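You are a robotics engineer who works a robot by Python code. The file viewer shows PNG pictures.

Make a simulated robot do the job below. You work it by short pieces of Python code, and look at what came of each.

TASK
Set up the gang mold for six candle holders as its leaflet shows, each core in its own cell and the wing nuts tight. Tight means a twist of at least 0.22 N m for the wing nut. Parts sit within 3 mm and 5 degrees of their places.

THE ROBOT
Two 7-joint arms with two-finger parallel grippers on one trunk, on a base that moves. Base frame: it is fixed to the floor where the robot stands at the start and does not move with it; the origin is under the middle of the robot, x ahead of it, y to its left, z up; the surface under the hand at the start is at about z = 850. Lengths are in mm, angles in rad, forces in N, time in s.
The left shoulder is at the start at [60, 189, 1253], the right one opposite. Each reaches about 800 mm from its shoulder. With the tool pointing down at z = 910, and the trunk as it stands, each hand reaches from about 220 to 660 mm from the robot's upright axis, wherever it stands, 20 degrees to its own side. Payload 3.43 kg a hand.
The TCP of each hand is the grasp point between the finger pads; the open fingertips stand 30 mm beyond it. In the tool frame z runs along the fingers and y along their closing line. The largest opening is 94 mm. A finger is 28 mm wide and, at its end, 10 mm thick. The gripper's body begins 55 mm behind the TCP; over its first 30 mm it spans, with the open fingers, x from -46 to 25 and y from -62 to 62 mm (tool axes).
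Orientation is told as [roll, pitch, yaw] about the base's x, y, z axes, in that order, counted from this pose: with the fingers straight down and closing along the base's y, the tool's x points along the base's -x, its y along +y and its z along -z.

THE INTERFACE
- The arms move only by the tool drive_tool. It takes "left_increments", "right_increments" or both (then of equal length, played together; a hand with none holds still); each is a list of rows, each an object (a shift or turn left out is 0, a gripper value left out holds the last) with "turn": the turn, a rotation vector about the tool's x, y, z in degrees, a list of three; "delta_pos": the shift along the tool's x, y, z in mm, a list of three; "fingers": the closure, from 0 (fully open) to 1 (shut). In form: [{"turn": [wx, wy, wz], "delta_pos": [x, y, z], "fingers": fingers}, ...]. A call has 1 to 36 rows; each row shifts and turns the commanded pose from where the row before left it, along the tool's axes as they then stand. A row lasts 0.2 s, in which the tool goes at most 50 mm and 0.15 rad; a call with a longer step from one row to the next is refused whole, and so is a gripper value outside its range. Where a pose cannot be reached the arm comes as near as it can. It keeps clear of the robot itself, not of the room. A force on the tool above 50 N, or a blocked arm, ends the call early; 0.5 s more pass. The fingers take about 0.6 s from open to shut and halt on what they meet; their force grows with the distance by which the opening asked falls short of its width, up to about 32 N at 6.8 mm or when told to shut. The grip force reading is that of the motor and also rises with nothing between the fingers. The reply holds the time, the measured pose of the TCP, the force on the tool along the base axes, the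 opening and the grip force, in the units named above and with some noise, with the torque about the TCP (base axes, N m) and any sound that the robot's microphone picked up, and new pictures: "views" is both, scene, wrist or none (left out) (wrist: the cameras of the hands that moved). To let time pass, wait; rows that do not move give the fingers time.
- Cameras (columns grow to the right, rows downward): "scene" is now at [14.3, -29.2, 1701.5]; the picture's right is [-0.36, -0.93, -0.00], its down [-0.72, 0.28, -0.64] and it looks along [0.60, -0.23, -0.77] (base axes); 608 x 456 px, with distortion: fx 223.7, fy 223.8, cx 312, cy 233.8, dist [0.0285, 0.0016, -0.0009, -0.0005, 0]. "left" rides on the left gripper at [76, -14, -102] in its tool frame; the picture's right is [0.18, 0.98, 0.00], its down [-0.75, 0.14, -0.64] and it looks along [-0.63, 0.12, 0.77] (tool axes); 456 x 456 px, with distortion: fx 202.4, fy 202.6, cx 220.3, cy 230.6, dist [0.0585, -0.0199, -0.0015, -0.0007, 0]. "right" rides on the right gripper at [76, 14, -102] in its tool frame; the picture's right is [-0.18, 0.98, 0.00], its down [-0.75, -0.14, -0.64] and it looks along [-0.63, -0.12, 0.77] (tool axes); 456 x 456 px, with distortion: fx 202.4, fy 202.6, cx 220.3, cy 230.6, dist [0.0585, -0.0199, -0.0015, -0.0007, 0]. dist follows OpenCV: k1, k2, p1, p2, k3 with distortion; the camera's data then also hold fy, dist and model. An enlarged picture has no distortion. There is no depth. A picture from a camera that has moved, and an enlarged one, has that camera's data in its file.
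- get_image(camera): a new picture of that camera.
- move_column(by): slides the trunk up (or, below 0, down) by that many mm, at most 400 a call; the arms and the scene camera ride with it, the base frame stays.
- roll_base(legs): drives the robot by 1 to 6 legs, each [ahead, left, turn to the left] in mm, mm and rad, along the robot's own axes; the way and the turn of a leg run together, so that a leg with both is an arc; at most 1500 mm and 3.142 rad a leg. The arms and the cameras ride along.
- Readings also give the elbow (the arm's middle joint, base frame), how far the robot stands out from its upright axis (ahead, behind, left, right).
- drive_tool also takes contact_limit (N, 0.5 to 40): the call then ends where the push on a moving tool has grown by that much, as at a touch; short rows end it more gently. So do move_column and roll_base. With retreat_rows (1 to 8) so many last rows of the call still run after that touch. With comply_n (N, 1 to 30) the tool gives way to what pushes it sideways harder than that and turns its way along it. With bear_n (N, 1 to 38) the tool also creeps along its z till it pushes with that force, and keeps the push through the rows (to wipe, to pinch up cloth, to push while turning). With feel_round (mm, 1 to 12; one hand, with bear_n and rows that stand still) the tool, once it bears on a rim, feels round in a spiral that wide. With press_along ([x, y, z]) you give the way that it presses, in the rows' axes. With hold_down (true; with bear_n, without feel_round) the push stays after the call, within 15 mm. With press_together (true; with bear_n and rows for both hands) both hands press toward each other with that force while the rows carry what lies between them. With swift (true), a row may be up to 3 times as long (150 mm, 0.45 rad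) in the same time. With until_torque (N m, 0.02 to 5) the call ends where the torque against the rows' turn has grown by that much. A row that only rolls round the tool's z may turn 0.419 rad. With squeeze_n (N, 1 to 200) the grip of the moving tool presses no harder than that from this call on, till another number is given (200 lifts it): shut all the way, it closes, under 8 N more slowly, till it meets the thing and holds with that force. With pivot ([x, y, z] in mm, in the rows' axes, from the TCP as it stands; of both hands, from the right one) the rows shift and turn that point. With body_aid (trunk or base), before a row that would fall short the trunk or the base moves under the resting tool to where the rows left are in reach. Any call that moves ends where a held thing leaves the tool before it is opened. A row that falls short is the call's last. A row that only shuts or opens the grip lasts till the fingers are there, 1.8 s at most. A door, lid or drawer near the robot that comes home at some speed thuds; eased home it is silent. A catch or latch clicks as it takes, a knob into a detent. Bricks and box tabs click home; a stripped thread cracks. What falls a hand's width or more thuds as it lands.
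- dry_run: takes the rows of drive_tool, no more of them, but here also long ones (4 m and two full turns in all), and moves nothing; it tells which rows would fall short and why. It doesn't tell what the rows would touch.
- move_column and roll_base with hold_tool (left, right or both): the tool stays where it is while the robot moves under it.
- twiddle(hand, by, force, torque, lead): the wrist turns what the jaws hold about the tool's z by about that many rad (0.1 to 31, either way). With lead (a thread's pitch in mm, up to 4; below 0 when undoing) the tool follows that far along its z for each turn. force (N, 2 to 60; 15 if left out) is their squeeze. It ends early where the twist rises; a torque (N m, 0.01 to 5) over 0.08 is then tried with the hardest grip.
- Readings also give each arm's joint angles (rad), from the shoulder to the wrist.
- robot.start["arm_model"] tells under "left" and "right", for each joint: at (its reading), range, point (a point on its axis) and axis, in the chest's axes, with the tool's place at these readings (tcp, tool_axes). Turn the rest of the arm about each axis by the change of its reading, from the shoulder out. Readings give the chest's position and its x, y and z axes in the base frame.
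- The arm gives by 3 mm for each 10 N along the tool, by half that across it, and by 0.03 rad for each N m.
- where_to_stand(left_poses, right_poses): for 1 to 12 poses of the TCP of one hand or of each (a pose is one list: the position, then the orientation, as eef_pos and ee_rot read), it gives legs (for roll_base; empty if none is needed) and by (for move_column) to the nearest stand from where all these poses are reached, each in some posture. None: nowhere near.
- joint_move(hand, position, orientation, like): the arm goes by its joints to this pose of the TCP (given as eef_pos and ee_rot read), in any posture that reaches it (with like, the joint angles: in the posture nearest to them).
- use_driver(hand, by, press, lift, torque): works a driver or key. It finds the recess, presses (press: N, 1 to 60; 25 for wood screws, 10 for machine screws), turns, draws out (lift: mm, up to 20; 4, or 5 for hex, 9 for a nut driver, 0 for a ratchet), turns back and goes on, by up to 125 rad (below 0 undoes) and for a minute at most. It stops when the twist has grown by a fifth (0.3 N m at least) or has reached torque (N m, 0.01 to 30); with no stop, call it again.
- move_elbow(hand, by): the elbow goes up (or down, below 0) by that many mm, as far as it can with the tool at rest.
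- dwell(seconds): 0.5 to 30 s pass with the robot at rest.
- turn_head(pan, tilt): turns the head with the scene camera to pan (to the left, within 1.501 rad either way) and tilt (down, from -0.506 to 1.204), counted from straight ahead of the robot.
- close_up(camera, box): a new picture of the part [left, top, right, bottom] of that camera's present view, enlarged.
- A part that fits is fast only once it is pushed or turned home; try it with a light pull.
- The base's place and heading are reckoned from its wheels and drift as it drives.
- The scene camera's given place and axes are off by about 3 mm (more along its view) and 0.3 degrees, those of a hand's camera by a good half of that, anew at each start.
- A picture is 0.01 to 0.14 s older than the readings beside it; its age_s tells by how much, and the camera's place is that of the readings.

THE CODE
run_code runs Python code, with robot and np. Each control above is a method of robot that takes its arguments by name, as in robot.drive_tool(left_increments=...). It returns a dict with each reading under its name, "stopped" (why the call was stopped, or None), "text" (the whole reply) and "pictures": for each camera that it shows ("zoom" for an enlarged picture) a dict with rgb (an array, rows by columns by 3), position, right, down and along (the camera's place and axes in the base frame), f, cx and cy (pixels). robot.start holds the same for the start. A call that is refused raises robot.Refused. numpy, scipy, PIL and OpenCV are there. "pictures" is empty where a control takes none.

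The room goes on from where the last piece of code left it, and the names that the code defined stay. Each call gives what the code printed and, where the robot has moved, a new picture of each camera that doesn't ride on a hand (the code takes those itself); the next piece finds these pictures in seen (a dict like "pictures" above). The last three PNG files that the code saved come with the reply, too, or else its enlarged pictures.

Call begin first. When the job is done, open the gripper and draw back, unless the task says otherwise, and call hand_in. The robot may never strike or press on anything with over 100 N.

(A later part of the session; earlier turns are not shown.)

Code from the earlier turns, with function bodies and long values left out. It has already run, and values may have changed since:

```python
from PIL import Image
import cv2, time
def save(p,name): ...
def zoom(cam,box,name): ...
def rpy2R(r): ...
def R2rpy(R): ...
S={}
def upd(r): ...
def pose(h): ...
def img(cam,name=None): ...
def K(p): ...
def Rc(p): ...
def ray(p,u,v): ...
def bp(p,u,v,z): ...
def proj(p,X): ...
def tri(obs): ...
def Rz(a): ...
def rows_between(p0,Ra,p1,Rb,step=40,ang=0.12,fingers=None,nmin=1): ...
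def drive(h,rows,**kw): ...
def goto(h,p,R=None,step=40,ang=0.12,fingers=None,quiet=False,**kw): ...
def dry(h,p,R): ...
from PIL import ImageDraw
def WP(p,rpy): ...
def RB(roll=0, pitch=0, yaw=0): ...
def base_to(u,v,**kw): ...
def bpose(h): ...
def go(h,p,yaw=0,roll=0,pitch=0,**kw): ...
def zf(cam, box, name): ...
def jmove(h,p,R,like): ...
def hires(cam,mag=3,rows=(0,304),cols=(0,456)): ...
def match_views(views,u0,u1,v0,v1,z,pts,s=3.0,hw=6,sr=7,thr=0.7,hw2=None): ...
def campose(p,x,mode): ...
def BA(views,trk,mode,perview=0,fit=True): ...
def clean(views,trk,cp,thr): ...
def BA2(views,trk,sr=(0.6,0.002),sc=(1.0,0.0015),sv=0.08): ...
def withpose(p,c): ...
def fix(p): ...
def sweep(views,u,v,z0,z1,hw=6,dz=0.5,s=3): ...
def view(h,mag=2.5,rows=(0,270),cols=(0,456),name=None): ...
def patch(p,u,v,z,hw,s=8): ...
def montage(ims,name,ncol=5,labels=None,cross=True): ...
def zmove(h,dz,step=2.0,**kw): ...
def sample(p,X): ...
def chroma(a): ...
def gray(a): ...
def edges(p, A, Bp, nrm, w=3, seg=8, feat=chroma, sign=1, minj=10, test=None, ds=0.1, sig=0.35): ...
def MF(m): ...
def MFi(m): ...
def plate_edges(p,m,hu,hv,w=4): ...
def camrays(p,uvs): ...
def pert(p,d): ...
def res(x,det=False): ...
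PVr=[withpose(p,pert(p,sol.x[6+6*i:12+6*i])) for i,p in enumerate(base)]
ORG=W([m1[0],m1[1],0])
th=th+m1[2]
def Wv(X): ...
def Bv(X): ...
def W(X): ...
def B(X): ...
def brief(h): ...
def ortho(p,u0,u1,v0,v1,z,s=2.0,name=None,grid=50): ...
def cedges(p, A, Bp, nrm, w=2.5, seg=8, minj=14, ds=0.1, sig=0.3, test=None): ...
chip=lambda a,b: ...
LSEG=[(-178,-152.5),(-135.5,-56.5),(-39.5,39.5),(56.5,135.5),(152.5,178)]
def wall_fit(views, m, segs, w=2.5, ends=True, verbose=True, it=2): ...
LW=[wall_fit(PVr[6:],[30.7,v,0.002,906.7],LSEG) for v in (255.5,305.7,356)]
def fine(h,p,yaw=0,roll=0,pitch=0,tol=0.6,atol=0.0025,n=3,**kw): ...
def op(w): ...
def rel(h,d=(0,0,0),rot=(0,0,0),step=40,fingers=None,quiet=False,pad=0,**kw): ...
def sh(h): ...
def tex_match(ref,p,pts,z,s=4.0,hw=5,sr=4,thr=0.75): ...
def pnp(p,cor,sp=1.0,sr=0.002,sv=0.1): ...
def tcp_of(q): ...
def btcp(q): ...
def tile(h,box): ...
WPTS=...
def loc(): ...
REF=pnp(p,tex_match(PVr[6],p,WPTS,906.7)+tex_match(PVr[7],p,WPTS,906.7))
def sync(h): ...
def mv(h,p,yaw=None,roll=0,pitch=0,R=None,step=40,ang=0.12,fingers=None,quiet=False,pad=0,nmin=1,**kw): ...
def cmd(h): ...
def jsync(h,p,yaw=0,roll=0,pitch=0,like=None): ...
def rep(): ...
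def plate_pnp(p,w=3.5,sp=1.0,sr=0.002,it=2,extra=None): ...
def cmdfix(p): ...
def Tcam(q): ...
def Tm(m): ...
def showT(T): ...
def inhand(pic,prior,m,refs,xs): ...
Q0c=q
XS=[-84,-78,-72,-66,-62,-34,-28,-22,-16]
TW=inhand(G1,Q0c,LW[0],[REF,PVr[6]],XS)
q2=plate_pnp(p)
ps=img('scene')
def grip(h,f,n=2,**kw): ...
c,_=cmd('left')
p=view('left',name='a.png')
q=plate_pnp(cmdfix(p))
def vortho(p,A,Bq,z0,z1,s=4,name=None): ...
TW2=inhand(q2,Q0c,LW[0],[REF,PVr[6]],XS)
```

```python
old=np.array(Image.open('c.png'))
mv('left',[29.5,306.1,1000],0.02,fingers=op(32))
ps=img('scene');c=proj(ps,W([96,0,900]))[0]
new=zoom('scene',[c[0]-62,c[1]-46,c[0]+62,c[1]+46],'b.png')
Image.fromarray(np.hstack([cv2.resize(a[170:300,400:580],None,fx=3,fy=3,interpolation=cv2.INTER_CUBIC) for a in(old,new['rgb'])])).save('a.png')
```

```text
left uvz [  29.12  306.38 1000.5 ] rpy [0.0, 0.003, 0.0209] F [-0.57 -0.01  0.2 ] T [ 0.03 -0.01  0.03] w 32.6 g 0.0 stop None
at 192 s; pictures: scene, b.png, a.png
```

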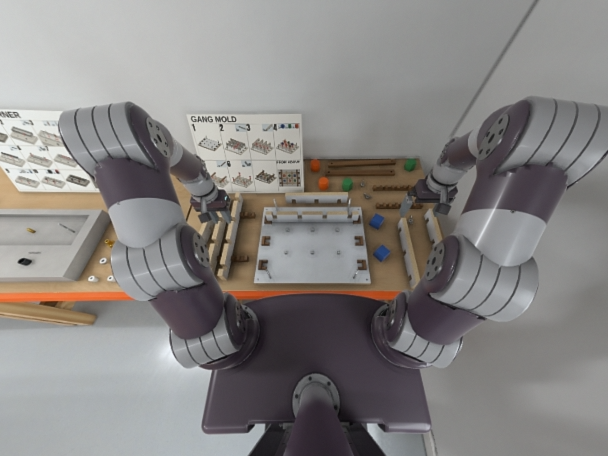

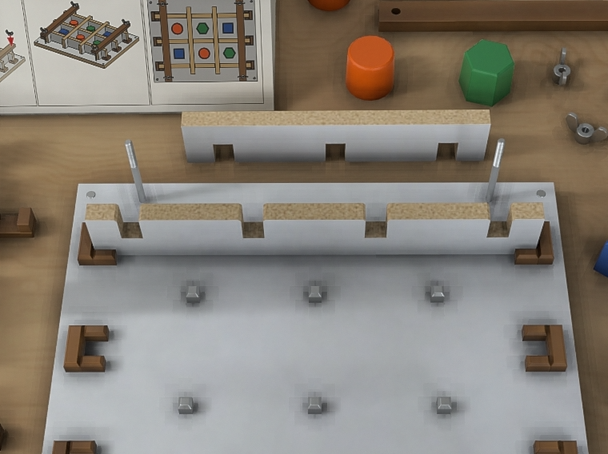

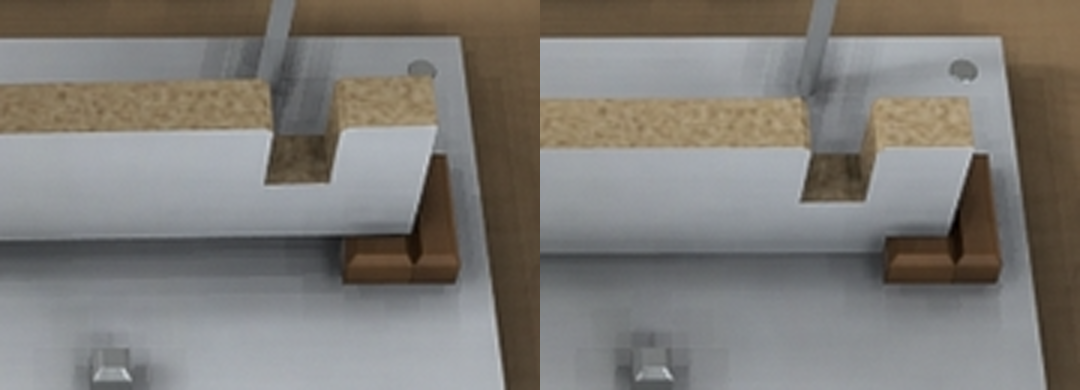

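```python
Q1=q  # view with first wall seated
def pick_long(k):
    global WPTS
    m=LW[k];WPTS=[(30.25+x,LW[j][1]) for j in range(k,3) for x in list(range(-128,-60,8))+list(range(-33,34,8))+list(range(62,130,8))]
    mv('left',[m[0]-0.7,m[1]+0.4,960],0.02,quiet=True,fingers=op(32))
    mv('left',[m[0]-0.7,m[1]+0.4,950],0,quiet=True,pad=1)
    p=cmdfix(view('left'));ref=pnp(p,tex_match(PVr[6],p,WPTS,906.7)+tex_match(PVr[7],p,WPTS,906.7));a,b=btcp(ref);print('ref',ref['fit'],a,b*1000)
    c,_=cmd('left');t=[c[0]+m[0]-a[0],c[1]+m[1]-a[1],902]
    r=mv('left',t,0,step=8,contact_limit=6)
    if r['stopped']: return None
    p=cmdfix(tile('left',[100,0,380,280]));q0=pnp(p,tex_match(ref,p,WPTS,906.7,hw=4));print(q0['fit'],btcp(q0))
    grip('left',op(21));grip('left',1.0,3)
    mv('left',[t[0],t[1],925],0,step=5,contact_limit=12)
    mv('left',[t[0],t[1],1025],0,step=20,pad=2)
    g=view('left',name='a.png');T=inhand(g,q0,m,[ref],XS);print(showT(Tcam(q0)@T),m)
    return T,q0,ref
TW,Q0c,RF=pick_long(1)
```

```text
ref (45, 0.121) [ 29.88 305.1  950.9 ] [-1.49  4.72  2.29]
left uvz [ 30.88 306.49 903.4 ] rpy [-0.001, 0.006, 0.0019] F [-0.72  0.55 -0.5 ] T [ 0.02  0.01 -0.02] w 32.6 g 0.1 stop None
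(21, 0.022) (array([ 30.8 , 306.01, 901.92]), array([-0.,  0.,  0.]))
left uvz [ 31.45 306.36 903.6 ] rpy [-0.001, 0.002, 0.0019] F [-1.18 -0.81  0.3 ] T [-0.01 -0.03  0.  ] w 21.2 g 0.0 stop None
left uvz [ 31.52 306.43 903.6 ] rpy [-0.001, 0.002, 0.0019] F [-0.42 -0.15  0.  ] T [ 0.05 -0.13 -0.01] w 20.0 g 31.9 stop None
left uvz [ 30.38 306.69 926.6 ] rpy [-0.001, 0.002, 0.0019] F [-0.29  0.42 -2.6 ] T [-0.01  0.01 -0.01] w 20.0 g 31.6 stop None
left uvz [  30.02  307.03 1025.3 ] rpy [-0.001, 0.002, 0.0019] F [-1.32 -0.81 -2.2 ] T [-0.01 -0.05  0.03] w 20.0 g 32.3 stop None
inhand fit (18, 0.034)
(array([ 29.78, 306.75, 906.64]), array([1.23, 1.17, 0.82])) [ 30.25 305.73  -0.   906.7 ]
at 202 s; pictures: scene, a.png
```

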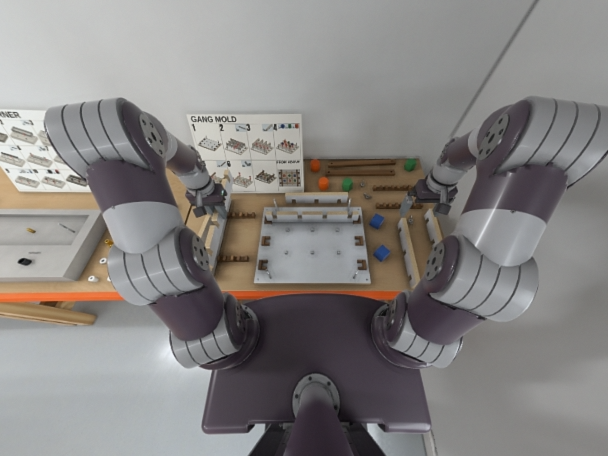

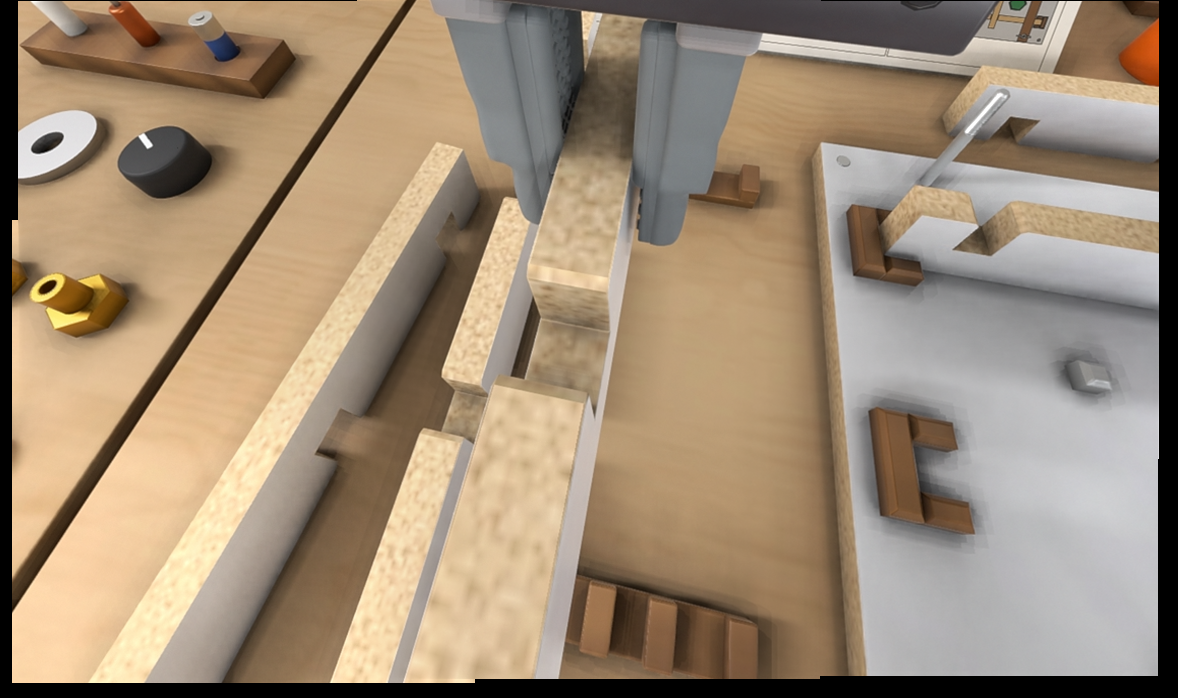

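```python
mv('left',[20,100,1025],0,quiet=True)
mv('left',[10,60,1025],-np.pi/2+0.02,quiet=True)
mv('left',[0,1,1025],-np.pi/2,pad=1)
p=view('left');q=plate_pnp(cmdfix(p));print(q['fit'],btcp(q));print(showT(Tcam(q)@TW))
print(wall_fit([q],[96,0,-np.pi/2,919.3],LSEG))
mv('left',[-0.5,1,937],-np.pi/2,step=15,pad=1)
p=view('left');q2=plate_pnp(cmdfix(p));print(q2['fit'],btcp(q2));Tw=Tcam(q2)@TW;print(showT(Tw))
print(wall_fit([q2],[96,0,-np.pi/2,919.3],LSEG))
print(wall_fit([q2],[0,0,-np.pi/2,Tw[2,3]],LSEG))
def sview(u0,u1,v0,v1,z=900):
    ps=img('scene');c=proj(ps,[W([u,v,z]) for u in(u0,u1) for v in(v0,v1)]);l,t=c.min(0);r_,b=c.max(0)
    return tile('scene',[l,t,r_+1,b+1])
sz=sview(-175,175,-215,215);sq=plate_pnp(sz,w=5,sp=3,sr=0.005,it=3);print(sq['fit'],B(sq['position'])-B(sz['position']))
ortho(sq,-40,130,-210,210,Tw[2,3],3,'a.png',grid=48)
ortho(sq,-40,130,-210,210,919.3,3,'b.png',grid=48)
print(wall_fit([sq],[96,0,-np.pi/2,919.3],LSEG))
print(wall_fit([sq],[0,0,-np.pi/2,Tw[2,3]],LSEG))
```

```text
left uvz [  -1.06    0.82 1025.6 ] rpy [-0.002, -0.001, -1.5691] F [-0.08  0.49 -1.8 ] T [-0.01 -0.01  0.  ] w 20.0 g 32.7 stop None
({(0, 1): 32, (0, -1): 25, (1, 1): 0, (1, -1): 6}, 0.009) (array([  -0.74,   -0.31, 1025.77]), array([-0.  , -0.  , -1.57]))
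(array([   0.  ,    0.73, 1030.49]), array([    0.69,    -3.94, -1570.65]))
wall [96.17  1.99] -1.5702 extra half w,l [-0.18  0.99] n 43 4 res [0.02 0.04]
[ 96.17   1.99  -1.57 919.3 ]
left uvz [ -0.68  -0.23 937.5 ] rpy [-0.002, -0.001, -1.5691] F [ 0.23 -0.63 -2.6 ] T [-0.01 -0.01 -0.01] w 20.0 g 31.6 stop None
({(0, 1): 16, (0, -1): 16, (1, 1): 0, (1, -1): 0}, 0.008) (array([ -0.85,   0.59, 937.46]), array([-0.  , -0.  , -1.57]))
(array([ -0.1 ,   1.63, 942.18]), array([    0.17,    -3.89, -1570.53]))
wall [96.2   2.47] -1.5698 extra half w,l [-0.17 -0.02] n 22 1 res [0.01 0.01]
[ 96.2    2.47  -1.57 919.3 ]
wall [-0.16 -0.37] -1.5688 extra half w,l [-0.12 -0.  ] n 13 1 res [0.01 0.03]
[ -0.16  -0.37  -1.57 942.18]
({(0, 1): 24, (0, -1): 39, (1, 1): 20, (1, -1): 31}, 0.06) [-6.91  1.    1.47]
wall [95.92  0.94] -1.5699 extra half w,l [-0.32  0.08] n 33 6 res [0.06 0.29]
[ 95.92   0.94  -1.57 919.3 ]
wall [-0.29  0.2 ] -1.567 extra half w,l [-0.27  0.01] n 33 4 res [0.1  0.17]
[ -0.29   0.2   -1.57 942.18]
at 211 s; pictures: scene, a.png, b.png
```

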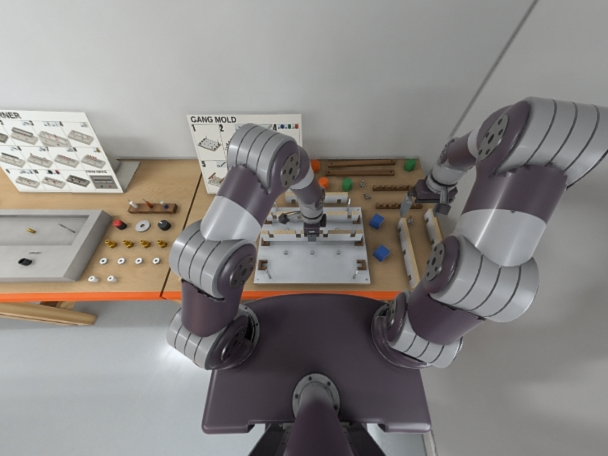

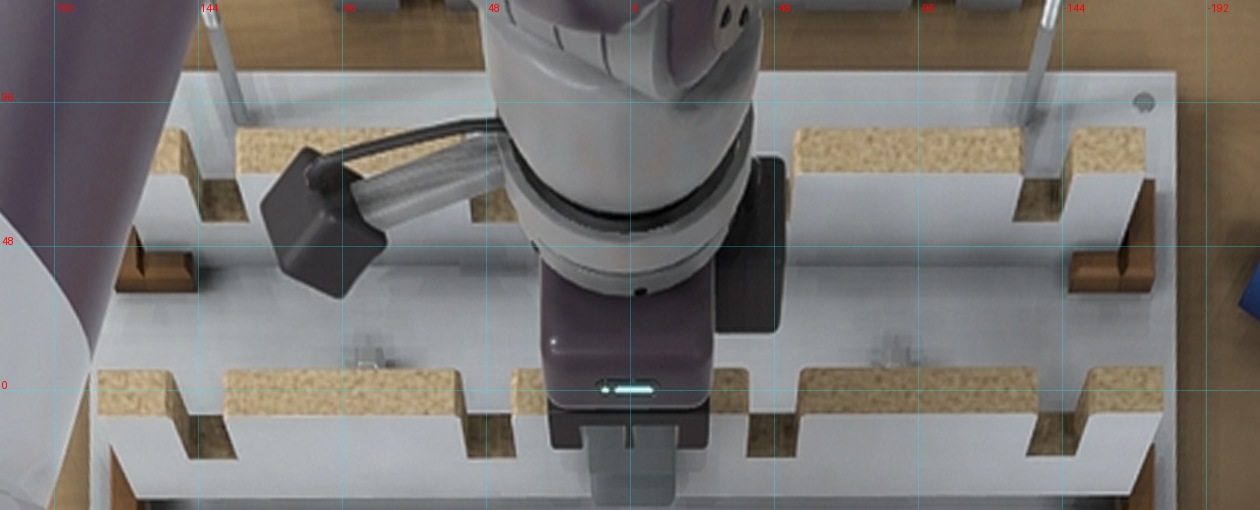

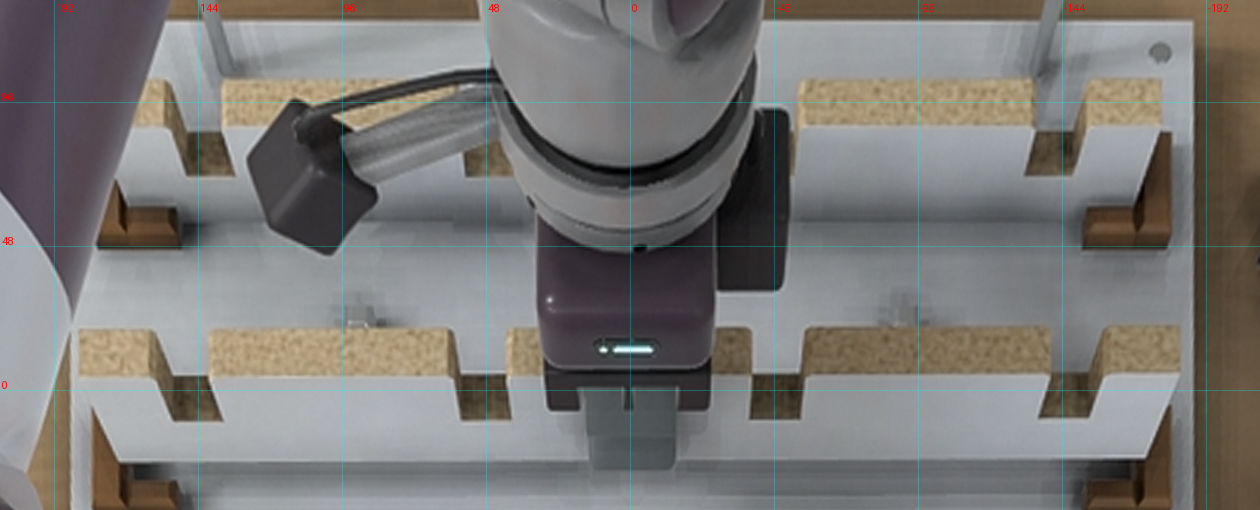

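```python
def ft(h,t=0.6):
    upd(robot.dwell(seconds=t));return Bv(S[h+'_wrist_force']),Bv(S[h+'_torque'])
F0,T0=ft('left',1);print(F0,T0)
for z in(929,925,922,919,916):
    r=mv('left',[-0.4,1.4,z],-np.pi/2,step=1.5,contact_limit=5,quiet=True)
    F,T=ft('left');print(z,bpose('left')[0],F-F0,T-T0)
    if r['stopped'] or np.linalg.norm(F-F0)>3: break
sz=sview(-175,175,-215,215);sq=plate_pnp(sz,w=5,sp=3,sr=0.005,it=3)
vortho(sq,(-8,210),(-8,-210),850,950,3,'a.png');
```

```text
[ 0.09 -0.63 -2.2 ] [-0.02  0.01 -0.01]
929 [ -1.29   1.74 929.3 ] [0.9  0.66 0.9 ] [ 0.04  0.   -0.02]
925 [ -0.28   0.77 926.  ] [0.67 1.43 1.3 ] [ 0.02 -0.02  0.02]
922 [ -0.01   1.2  922.4 ] [ 1.51 -0.88  0.5 ] [-0.09 -0.04 -0.07]
919 [ -0.28   0.63 919.9 ] [ 1.07 -0.19  0.6 ] [ 0.06 -0.05 -0.02]
916 [ -0.32  -0.43 917.1 ] [-0.16  0.7   0.9 ] [ 0.04 -0.01 -0.03]
at 220 s; pictures: scene, a.png
```

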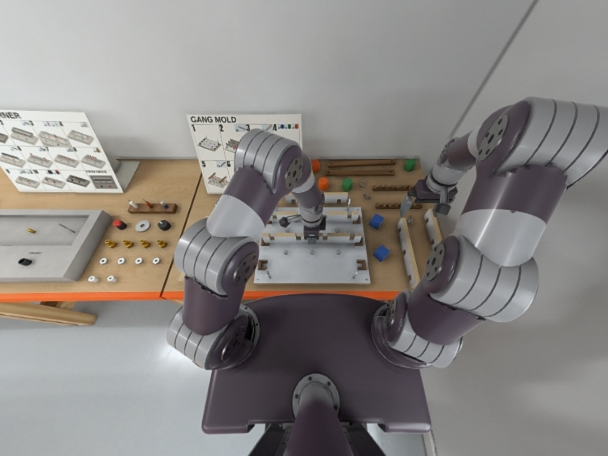

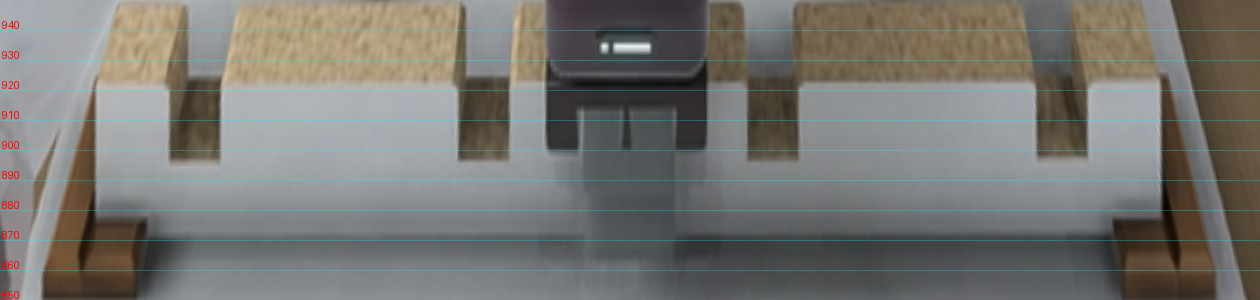

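```python
mv('left',[-0.4,1.4,913],-np.pi/2,step=1.0,pad=2)
grip('left',op(34))
mv('left',[-0.4,1.4,1000],step=15)
mv('left',[30,200,1010],0,quiet=True)
mv('left',[30,356,1000],0,quiet=True)
sz=sview(-175,175,-215,215);sq=plate_pnp(sz,w=5,sp=3,sr=0.005,it=3)
vortho(sq,(-8,210),(-8,-210),850,950,3,'b.png');
print(wall_fit([sq],[96,0,-np.pi/2,919.3],LSEG));print(wall_fit([sq],[0,0,-np.pi/2,919.3],LSEG))
ortho(PVr[9],-180,220,330,470,901,2.5,'c.png',grid=20);
```

```text
left uvz [  0.44   0.22 914.6 ] rpy [-0.002, 0.001, -1.5711] F [ 0.92 -0.05 -1.7 ] T [ 0.06 -0.05 -0.05] w 20.0 g 32.1 stop None
left uvz [  0.15   0.64 914.1 ] rpy [-0.003, 0.001, -1.5711] F [ 0.29 -0.13  0.  ] T [0.   0.   0.01] w 33.8 g 0.1 stop None
left uvz [  -1.7     0.88 1000.9 ] rpy [-0.002, 0.001, -1.5711] F [0.14 0.14 0.5 ] T [-0.02 -0.02  0.01] w 33.8 g 0.0 stop None
wall [96.1  -4.12] -1.5696 extra half w,l [-0.2  -0.05] n 62 5 res [0.19 0.29]
[ 96.1   -4.12  -1.57 919.3 ]
wall [-0.29 -2.64] -1.5709 extra half w,l [-0.23 -1.09] n 62 6 res [0.05 0.3 ]
[ -0.29  -2.64  -1.57 919.3 ]
at 229 s; pictures: scene, b.png, c.png
```

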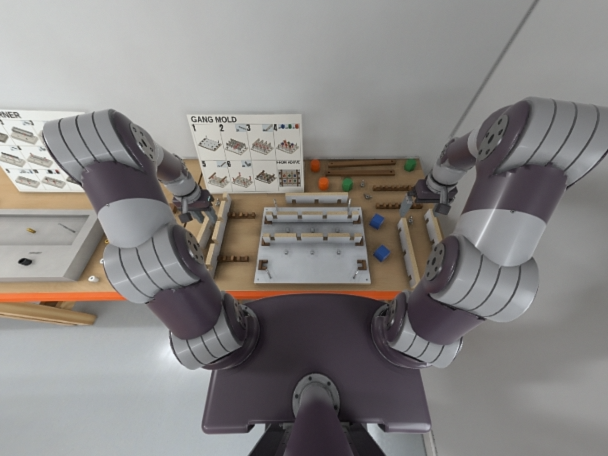

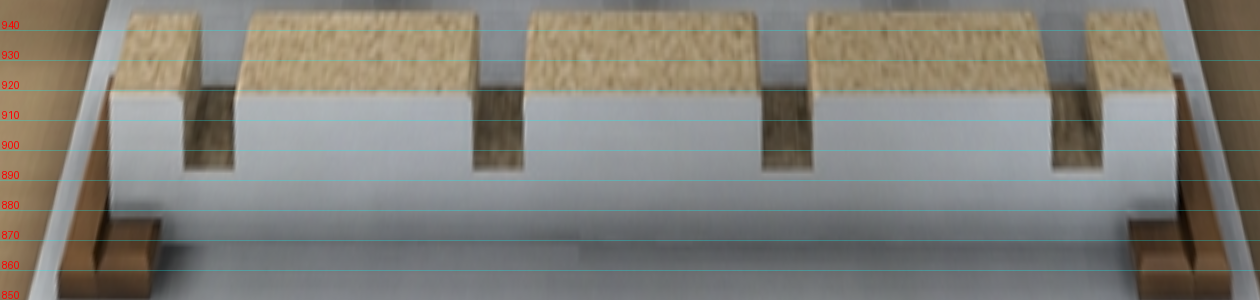

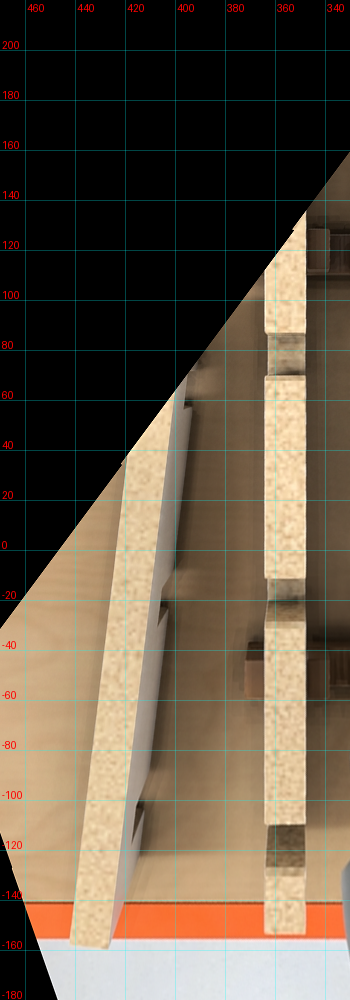

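```python
TW,Q0c,RF=pick_long(2)
mv('left',[20,100,1025],0,quiet=True)
mv('left',[0,60,1025],-np.pi/2+0.02,quiet=True)
mv('left',[-96,1.3,1020],-np.pi/2,pad=1);print(S['left_joint angles'])
p=view('left');q=plate_pnp(cmdfix(p));print(q['fit'],btcp(q));print(showT(Tcam(q)@TW))
mv('left',[-96.3,1.3,937],-np.pi/2,step=15,pad=1);print(S['left_joint angles'])
p=view('left');q2=plate_pnp(cmdfix(p));print(q2['fit'],btcp(q2));Tw=Tcam(q2)@TW;print(showT(Tw))
def sloc():
    sz=sview(-175,175,-215,215);return plate_pnp(plate_pnp(sz,w=10,sp=4,sr=0.006,it=2),w=2,sp=4,sr=0.006)
sq=sloc();print(sq['fit'])
ortho(sq,-140,30,-210,210,Tw[2,3],3,'b.png',grid=48)
ortho(sq,-140,30,-210,210,919.3,3,'c.png',grid=48);
```

```text
ref (26, 0.131) [ 29.27 356.78 950.26] [-0.57  1.61  0.46]
left uvz [ 30.68 354.51 903.3 ] rpy [0.001, 0.002, 0.0019] F [-0.14 -0.14 -0.9 ] T [-0.02  0.01  0.01] w 31.9 g 0.0 stop None
(11, 0.021) (array([ 30.45, 355.96, 901.44]), array([0., 0., 0.]))
left uvz [ 30.6  354.58 903.4 ] rpy [0.001, 0.002, 0.0019] F [-0.14 -0.   -0.4 ] T [-0.04  0.02  0.01] w 21.2 g 0.0 stop None
left uvz [ 30.6  354.72 903.4 ] rpy [0.0, 0.001, -0.0011] F [ 1.21 -0.33  0.8 ] T [ 0.02 -0.13  0.  ] w 19.7 g 31.8 stop None
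left uvz [ 29.58 356.11 924.8 ] rpy [-0.0, 0.003, -0.0011] F [ 0.35  0.22 -0.9 ] T [ 0.02  0.01 -0.02] w 19.7 g 32.2 stop None
left uvz [  28.92  353.97 1025.8 ] rpy [-0.0, 0.003, -0.0011] F [ 0.71 -0.27 -1.9 ] T [-0.01 -0.02  0.03] w 19.7 g 32.1 stop None
inhand fit (18, 0.025)
(array([ 30.4 , 356.69, 906.72]), array([ 0.26, -0.38,  1.76])) [ 30.24 356.35   0.   906.7 ]
left uvz [ -95.89   -0.06 1019.6 ] rpy [0.002, 0.004, -1.5641] F [-0.28 -0.01 -2.2 ] T [ 0.    0.   -0.01] w 19.7 g 32.3 stop None
[-0.644, 0.183, 0.414, 2.063, -0.003, 0.48, -0.927]
({(0, 1): 23, (0, -1): 29, (1, 1): 0, (1, -1): 2}, 0.012) (array([ -96.41,   -1.62, 1020.35]), array([ 0.  ,  0.  , -1.57]))
(array([ -95.68,   -1.58, 1025.64]), array([    1.3 ,     1.14, -1565.04]))
left uvz [-95.05   0.53 936.9 ] rpy [0.004, 0.004, -1.5661] F [ 0.66 -1.05 -2.3 ] T [-0.02 -0.04 -0.02] w 19.7 g 32.4 stop None
[-0.644, 0.375, 0.545, 1.99, -0.009, 0.229, -0.922]
({(0, 1): 0, (0, -1): 20, (1, 1): 0, (1, -1): 0}, 0.006) (array([-97.24,   1.38, 937.33]), array([ 0.  ,  0.  , -1.57]))
(array([-96.52,   1.42, 942.61]), array([    1.53,     1.62, -1565.13]))
({(0, 1): 16, (0, -1): 39, (1, 1): 17, (1, -1): 31}, 0.032)
at 248 s; pictures: scene, a.png, b.png, c.png
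```

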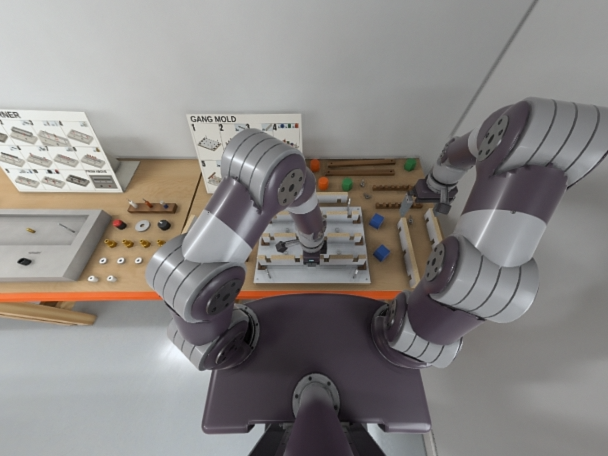

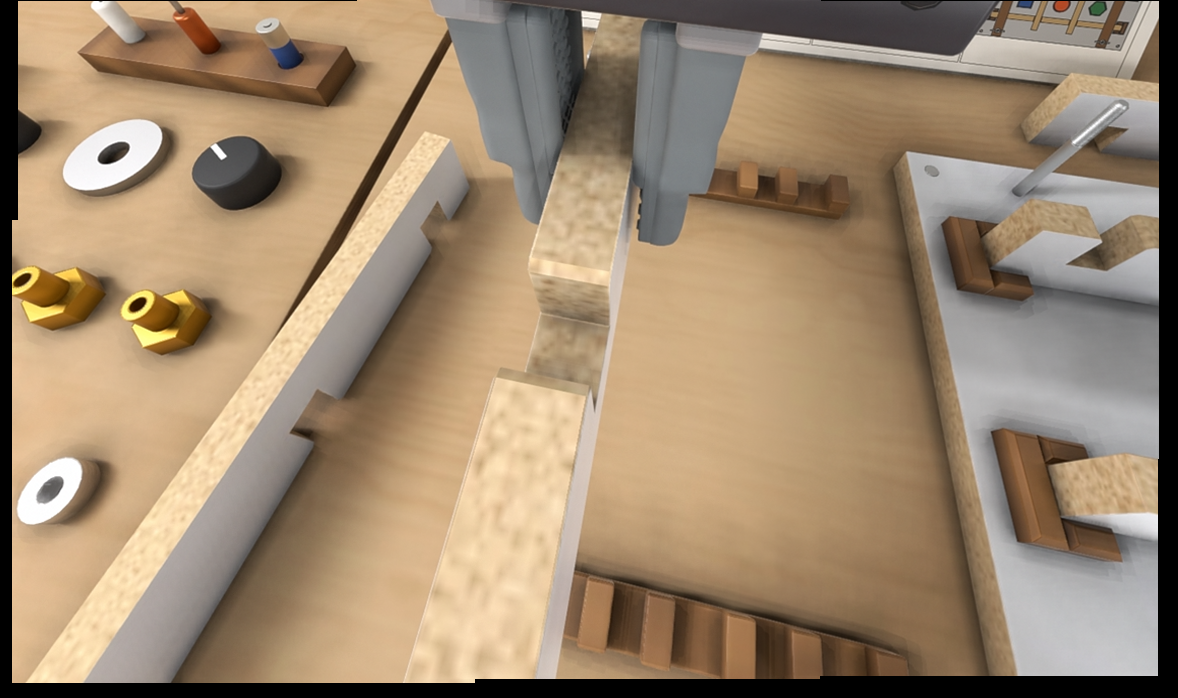

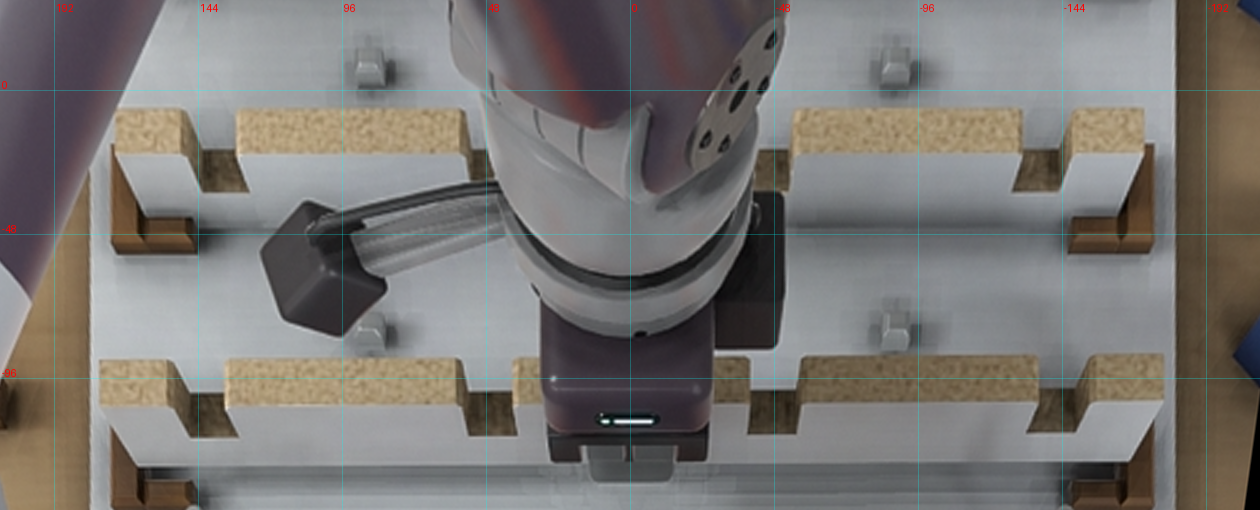

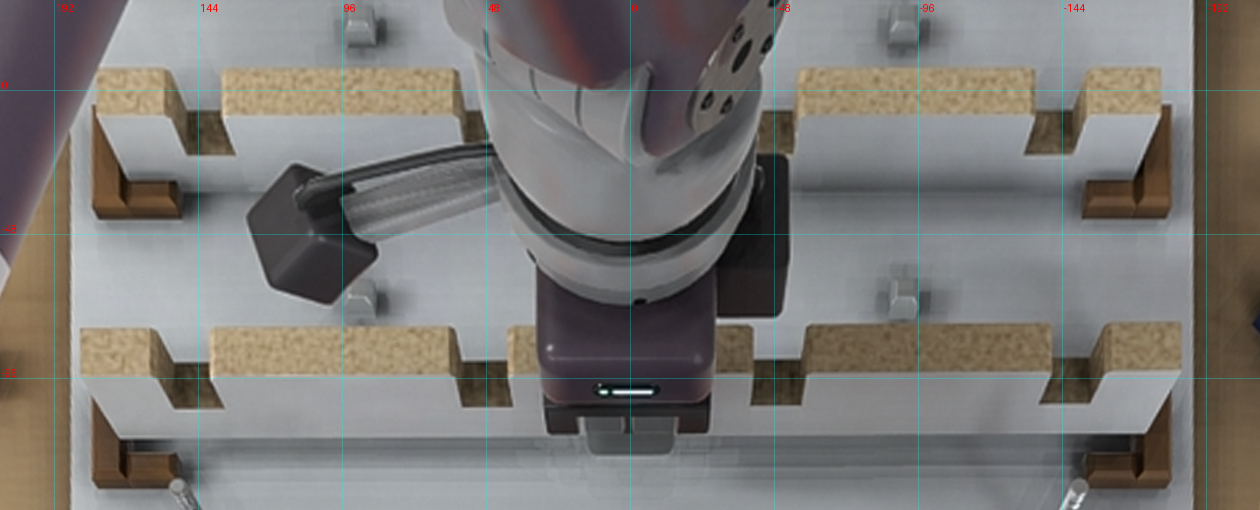

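```python
mv('left',[-95.8,2.0,940],-np.pi/2-0.02,quiet=True)
YW=-np.pi/2-0.001
mv('left',[-95.8,2.0,934],YW,pad=1)
p=cmdfix(tile('left',[0,0,300,300]));q2=plate_pnp(p);Tw=Tcam(q2)@TW;print(q2['fit'],showT(Tw))
def endfit(sq,u,z):
    o=[]
    for sg in(1,-1):
        e=cedges(sq,W([u-5,177.3*sg,z]),W([u+5,177.3*sg,z]),Wv([0,sg,0]),w=3,seg=10,minj=8);o.append(B(e[0])[1] if e else np.nan)
    return np.array(o+[np.mean(o)])
sq=sloc();print(endfit(sq,0,919.3),endfit(sq,-96,Tw[2,3]));wall_fit([sq],[-96,0,-np.pi/2,Tw[2,3]],LSEG)
ortho(sq,-140,30,-210,210,Tw[2,3],3,'b.png',grid=48);
```

```text
left uvz [-95.48   0.66 935.  ] rpy [-0.003, 0.006, -1.5701] F [ 1.14 -0.26 -1.6 ] T [-0.01 -0.05 -0.03] w 19.7 g 31.9 stop None
({(0, 1): 0, (0, -1): 20, (1, 1): 0, (1, -1): 0}, 0.01) (array([-95.13,   1.93, 939.4 ]), array([   -3.89,     3.41, -1567.63]))
[ 177.61 -176.85    0.38] [ 177.62 -177.46    0.08]
wall [-95.33   0.38] -1.5705 extra half w,l [-0.17 -0.16] n 28 6 res [0.02 0.1 ]
at 250 s; pictures: scene, b.png
```

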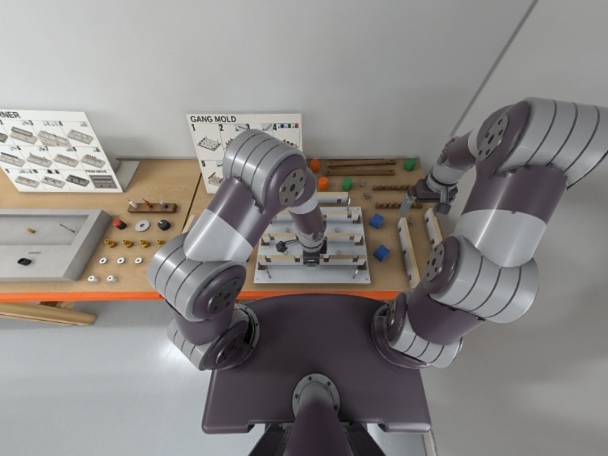

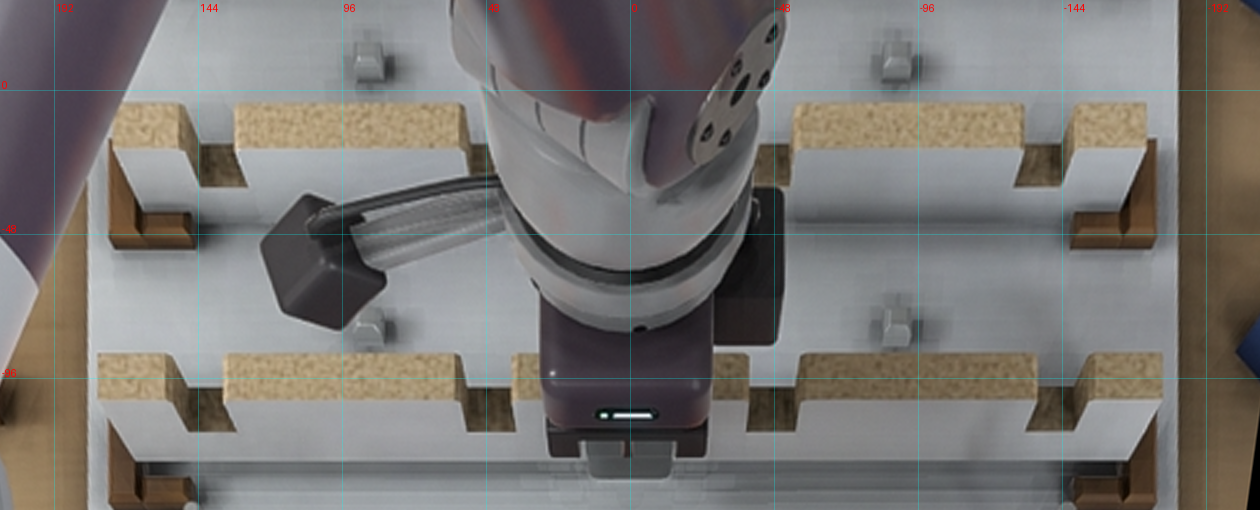

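```python
def lower(h,u,v,zs,thr=3.5,**kw):
    F0,T0=ft(h,0.8)
    for z in zs:
        r=mv(h,[u,v,z],step=1.5,contact_limit=6,quiet=True,**kw)
        F,T=ft(h,0.5);print(z,bpose(h)[0],F-F0,T-T0)
        if r['stopped'] or np.linalg.norm(F-F0)>thr: return False
    return True
lower('left',-96.5,2.2,(929,925,922,919,916))
sq=sloc();vortho(sq,(-104,210),(-104,-210),850,950,3,'a.png');
```

```text
929 [-96.04   0.64 929.6 ] [ 0.51 -0.48 -1.1 ] [-0.02 -0.06 -0.03]
925 [-96.18   0.22 926.9 ] [ 0.2   0.36 -0.9 ] [ 0.    0.   -0.05]
922 [-96.9    0.91 922.4 ] [-0.16  0.7  -0.5 ] [ 0.04 -0.01 -0.06]
919 [-97.06   1.75 919.8 ] [ 0.5  -0.34  0.3 ] [-0.06  0.01 -0.08]
916 [-97.15  -0.66 917.3 ] [ 1.26  0.45 -1.4 ] [ 0.01 -0.02 -0.09]
at 258 s; pictures: scene, a.png
```

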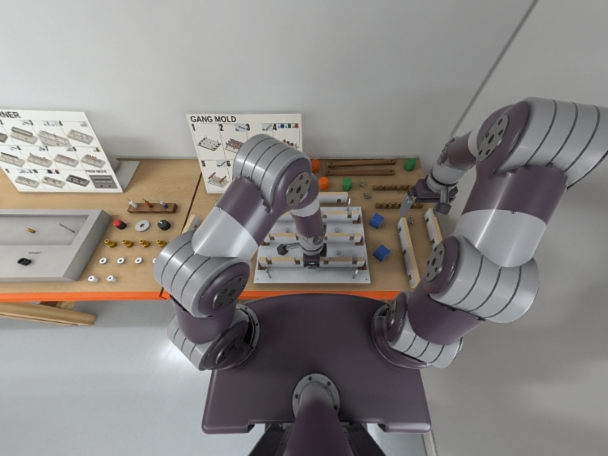

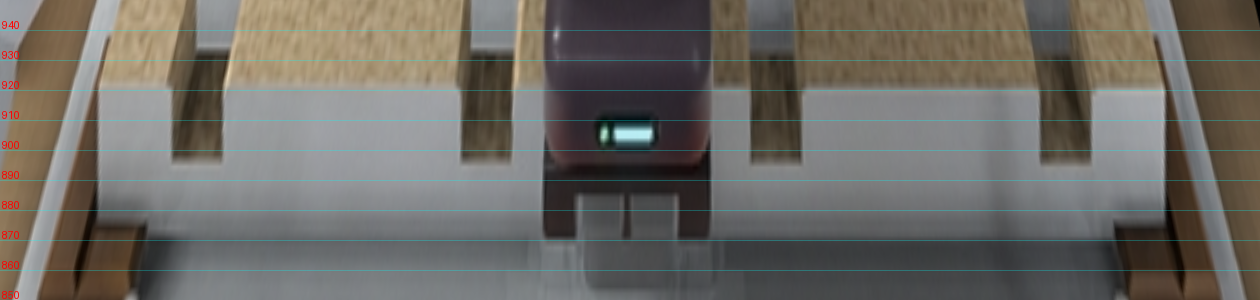

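```python
mv('left',[-96.5,2.2,912.5],step=1.0,pad=2)
grip('left',op(34))
mv('left',[-96.5,2.2,1010],step=15)
mv('left',[0,110,1060],-np.pi/2,quiet=True,fingers=0,pad=3)
GV=[plate_pnp(cmdfix(view('left')))]
mv('left',[-20,120,1070],0,quiet=True);GV.append(plate_pnp(cmdfix(view('left'))))
mv('left',[-20,0,1070],0,quiet=True);GV.append(plate_pnp(cmdfix(view('left'))))
for g in GV:print(g['fit'])
for u in(96,0,-96): wall_fit(GV,[u,0,-np.pi/2,919.3],LSEG)
mv('left',[-50,420,1040],-0.1);XV=[cmdfix(view('left'))]
mv('left',[-20,410,1040],1.3);XV.append(cmdfix(view('left')))
print(sweep(XV,-30,421,890,910,5),sweep(XV,-90,428,890,910,5))
ortho(XV[0],-180,140,370,480,901,3,'a.png',grid=20);ortho(XV[1],-180,140,370,480,901,3,'b.png',grid=20);
ortho(GV[0],-180,180,-210,210,919.3,2.5,'c.png',grid=48);
```

```text
left uvz [-96.06   1.49 913.5 ] rpy [-0.002, 0.005, -1.5701] F [-0.12 -0.99 -0.6 ] T [-0.25  0.02 -0.07] w 19.7 g 32.4 stop None
left uvz [-96.82   0.7  913.4 ] rpy [-0.003, 0.005, -1.5701] F [ 0.08 -0.21 -0.2 ] T [ 0.01 -0.01  0.01] w 33.9 g 0.2 stop None
left uvz [ -96.26    0.57 1010.3 ] rpy [-0.002, 0.005, -1.5701] F [-0.06 -0.36 -0.1 ] T [-0.    0.03 -0.01] w 33.9 g 0.1 stop None
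({(0, 1): 22, (0, -1): 20, (1, 1): 28, (1, -1): 0}, 0.019)
({(0, 1): 27, (0, -1): 0, (1, 1): 31, (1, -1): 1}, 0.017)
({(0, 1): 26, (0, -1): 7, (1, 1): 19, (1, -1): 18}, 0.028)
wall [96.15  1.58] -1.5705 extra half w,l [-0.21 -0.1 ] n 133 20 res [0.09 0.18]
wall [-0.24  1.16] -1.5704 extra half w,l [-0.17 -0.37] n 161 22 res [0.07 0.14]
wall [-96.53   1.18] -1.5704 extra half w,l [-0.11 -0.79] n 126 17 res [0.04 0.18]
left uvz [ -51.54  419.   1041.3 ] rpy [-0.006, 0.004, -0.0951] F [ 0.99 -0.12  0.6 ] T [0.05 0.01 0.01] w 94.2 g 0.0 stop None
left uvz [ -22.04  409.5  1041.4 ] rpy [0.005, 0.007, 1.3029] F [ 0.72 -0.55 -0.2 ] T [ 0.02  0.02 -0.03] w 94.2 g 0.1 stop None
(908.5, 0.95) (909.5, 0.94)
at 276 s; pictures: scene, a.png, b.png, c.png
```

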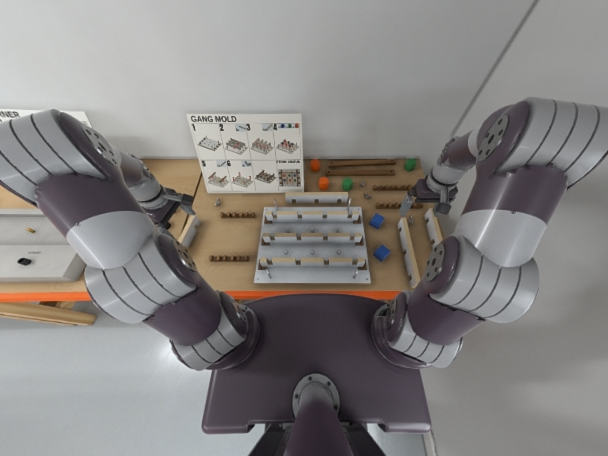

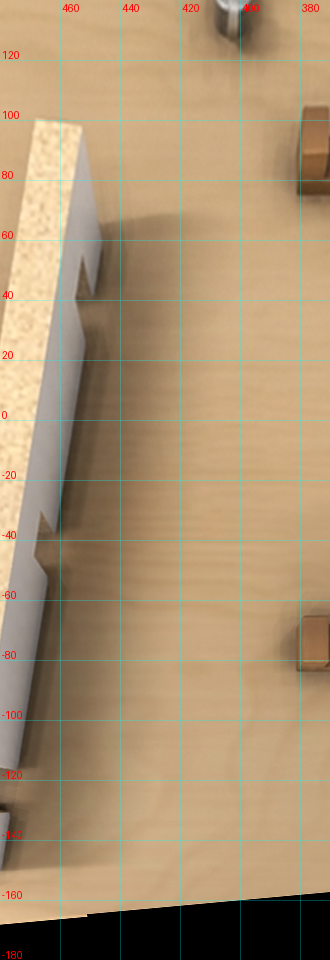

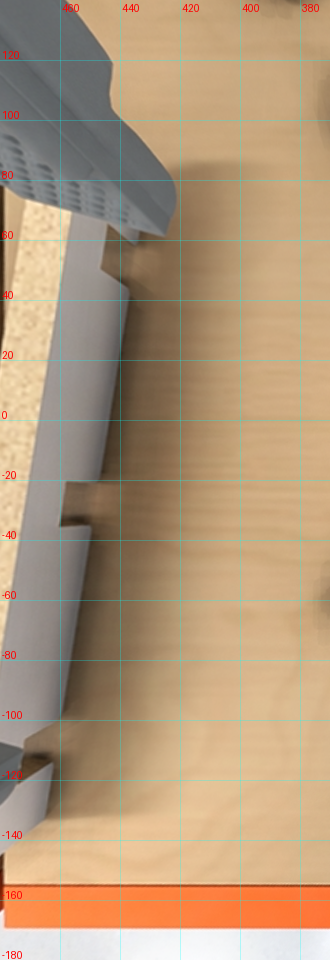

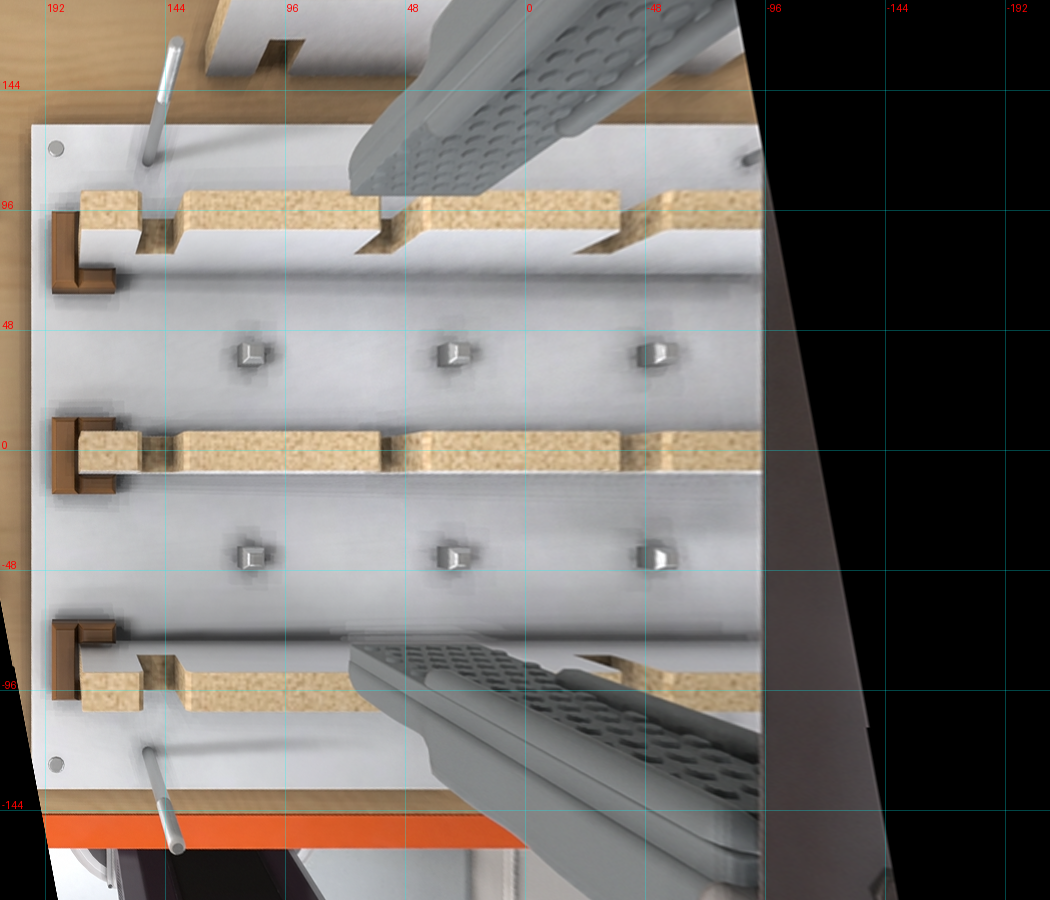

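```python
Image.fromarray(XV[0]['rgb'][::-1,::-1]).save('a.png')
ims=[ortho(p,-180,140,340,520,901,2) for p in(PVr[6],PVr[9],PVr[10],PVr[12],RF,XV[0],XV[1])]
Image.fromarray(np.hstack(ims)).save('b.png')
print([B(p['position']) for p in(PVr[6],PVr[9],PVr[10],PVr[12],RF,XV[0],XV[1])])
```

```text
[array([ -49.11,  284.68, 1121.52]), array([  71.04,  350.39, 1161.12]), array([  30.92,  294.07, 1140.16]), array([  30.39,  245.26, 1120.9 ]), array([ -46.14,  343.09, 1051.19]), array([-127.25,  413.84, 1141.12]), array([ -27.43,  333.55, 1141.51])]
at 276 s; pictures: a.png
```

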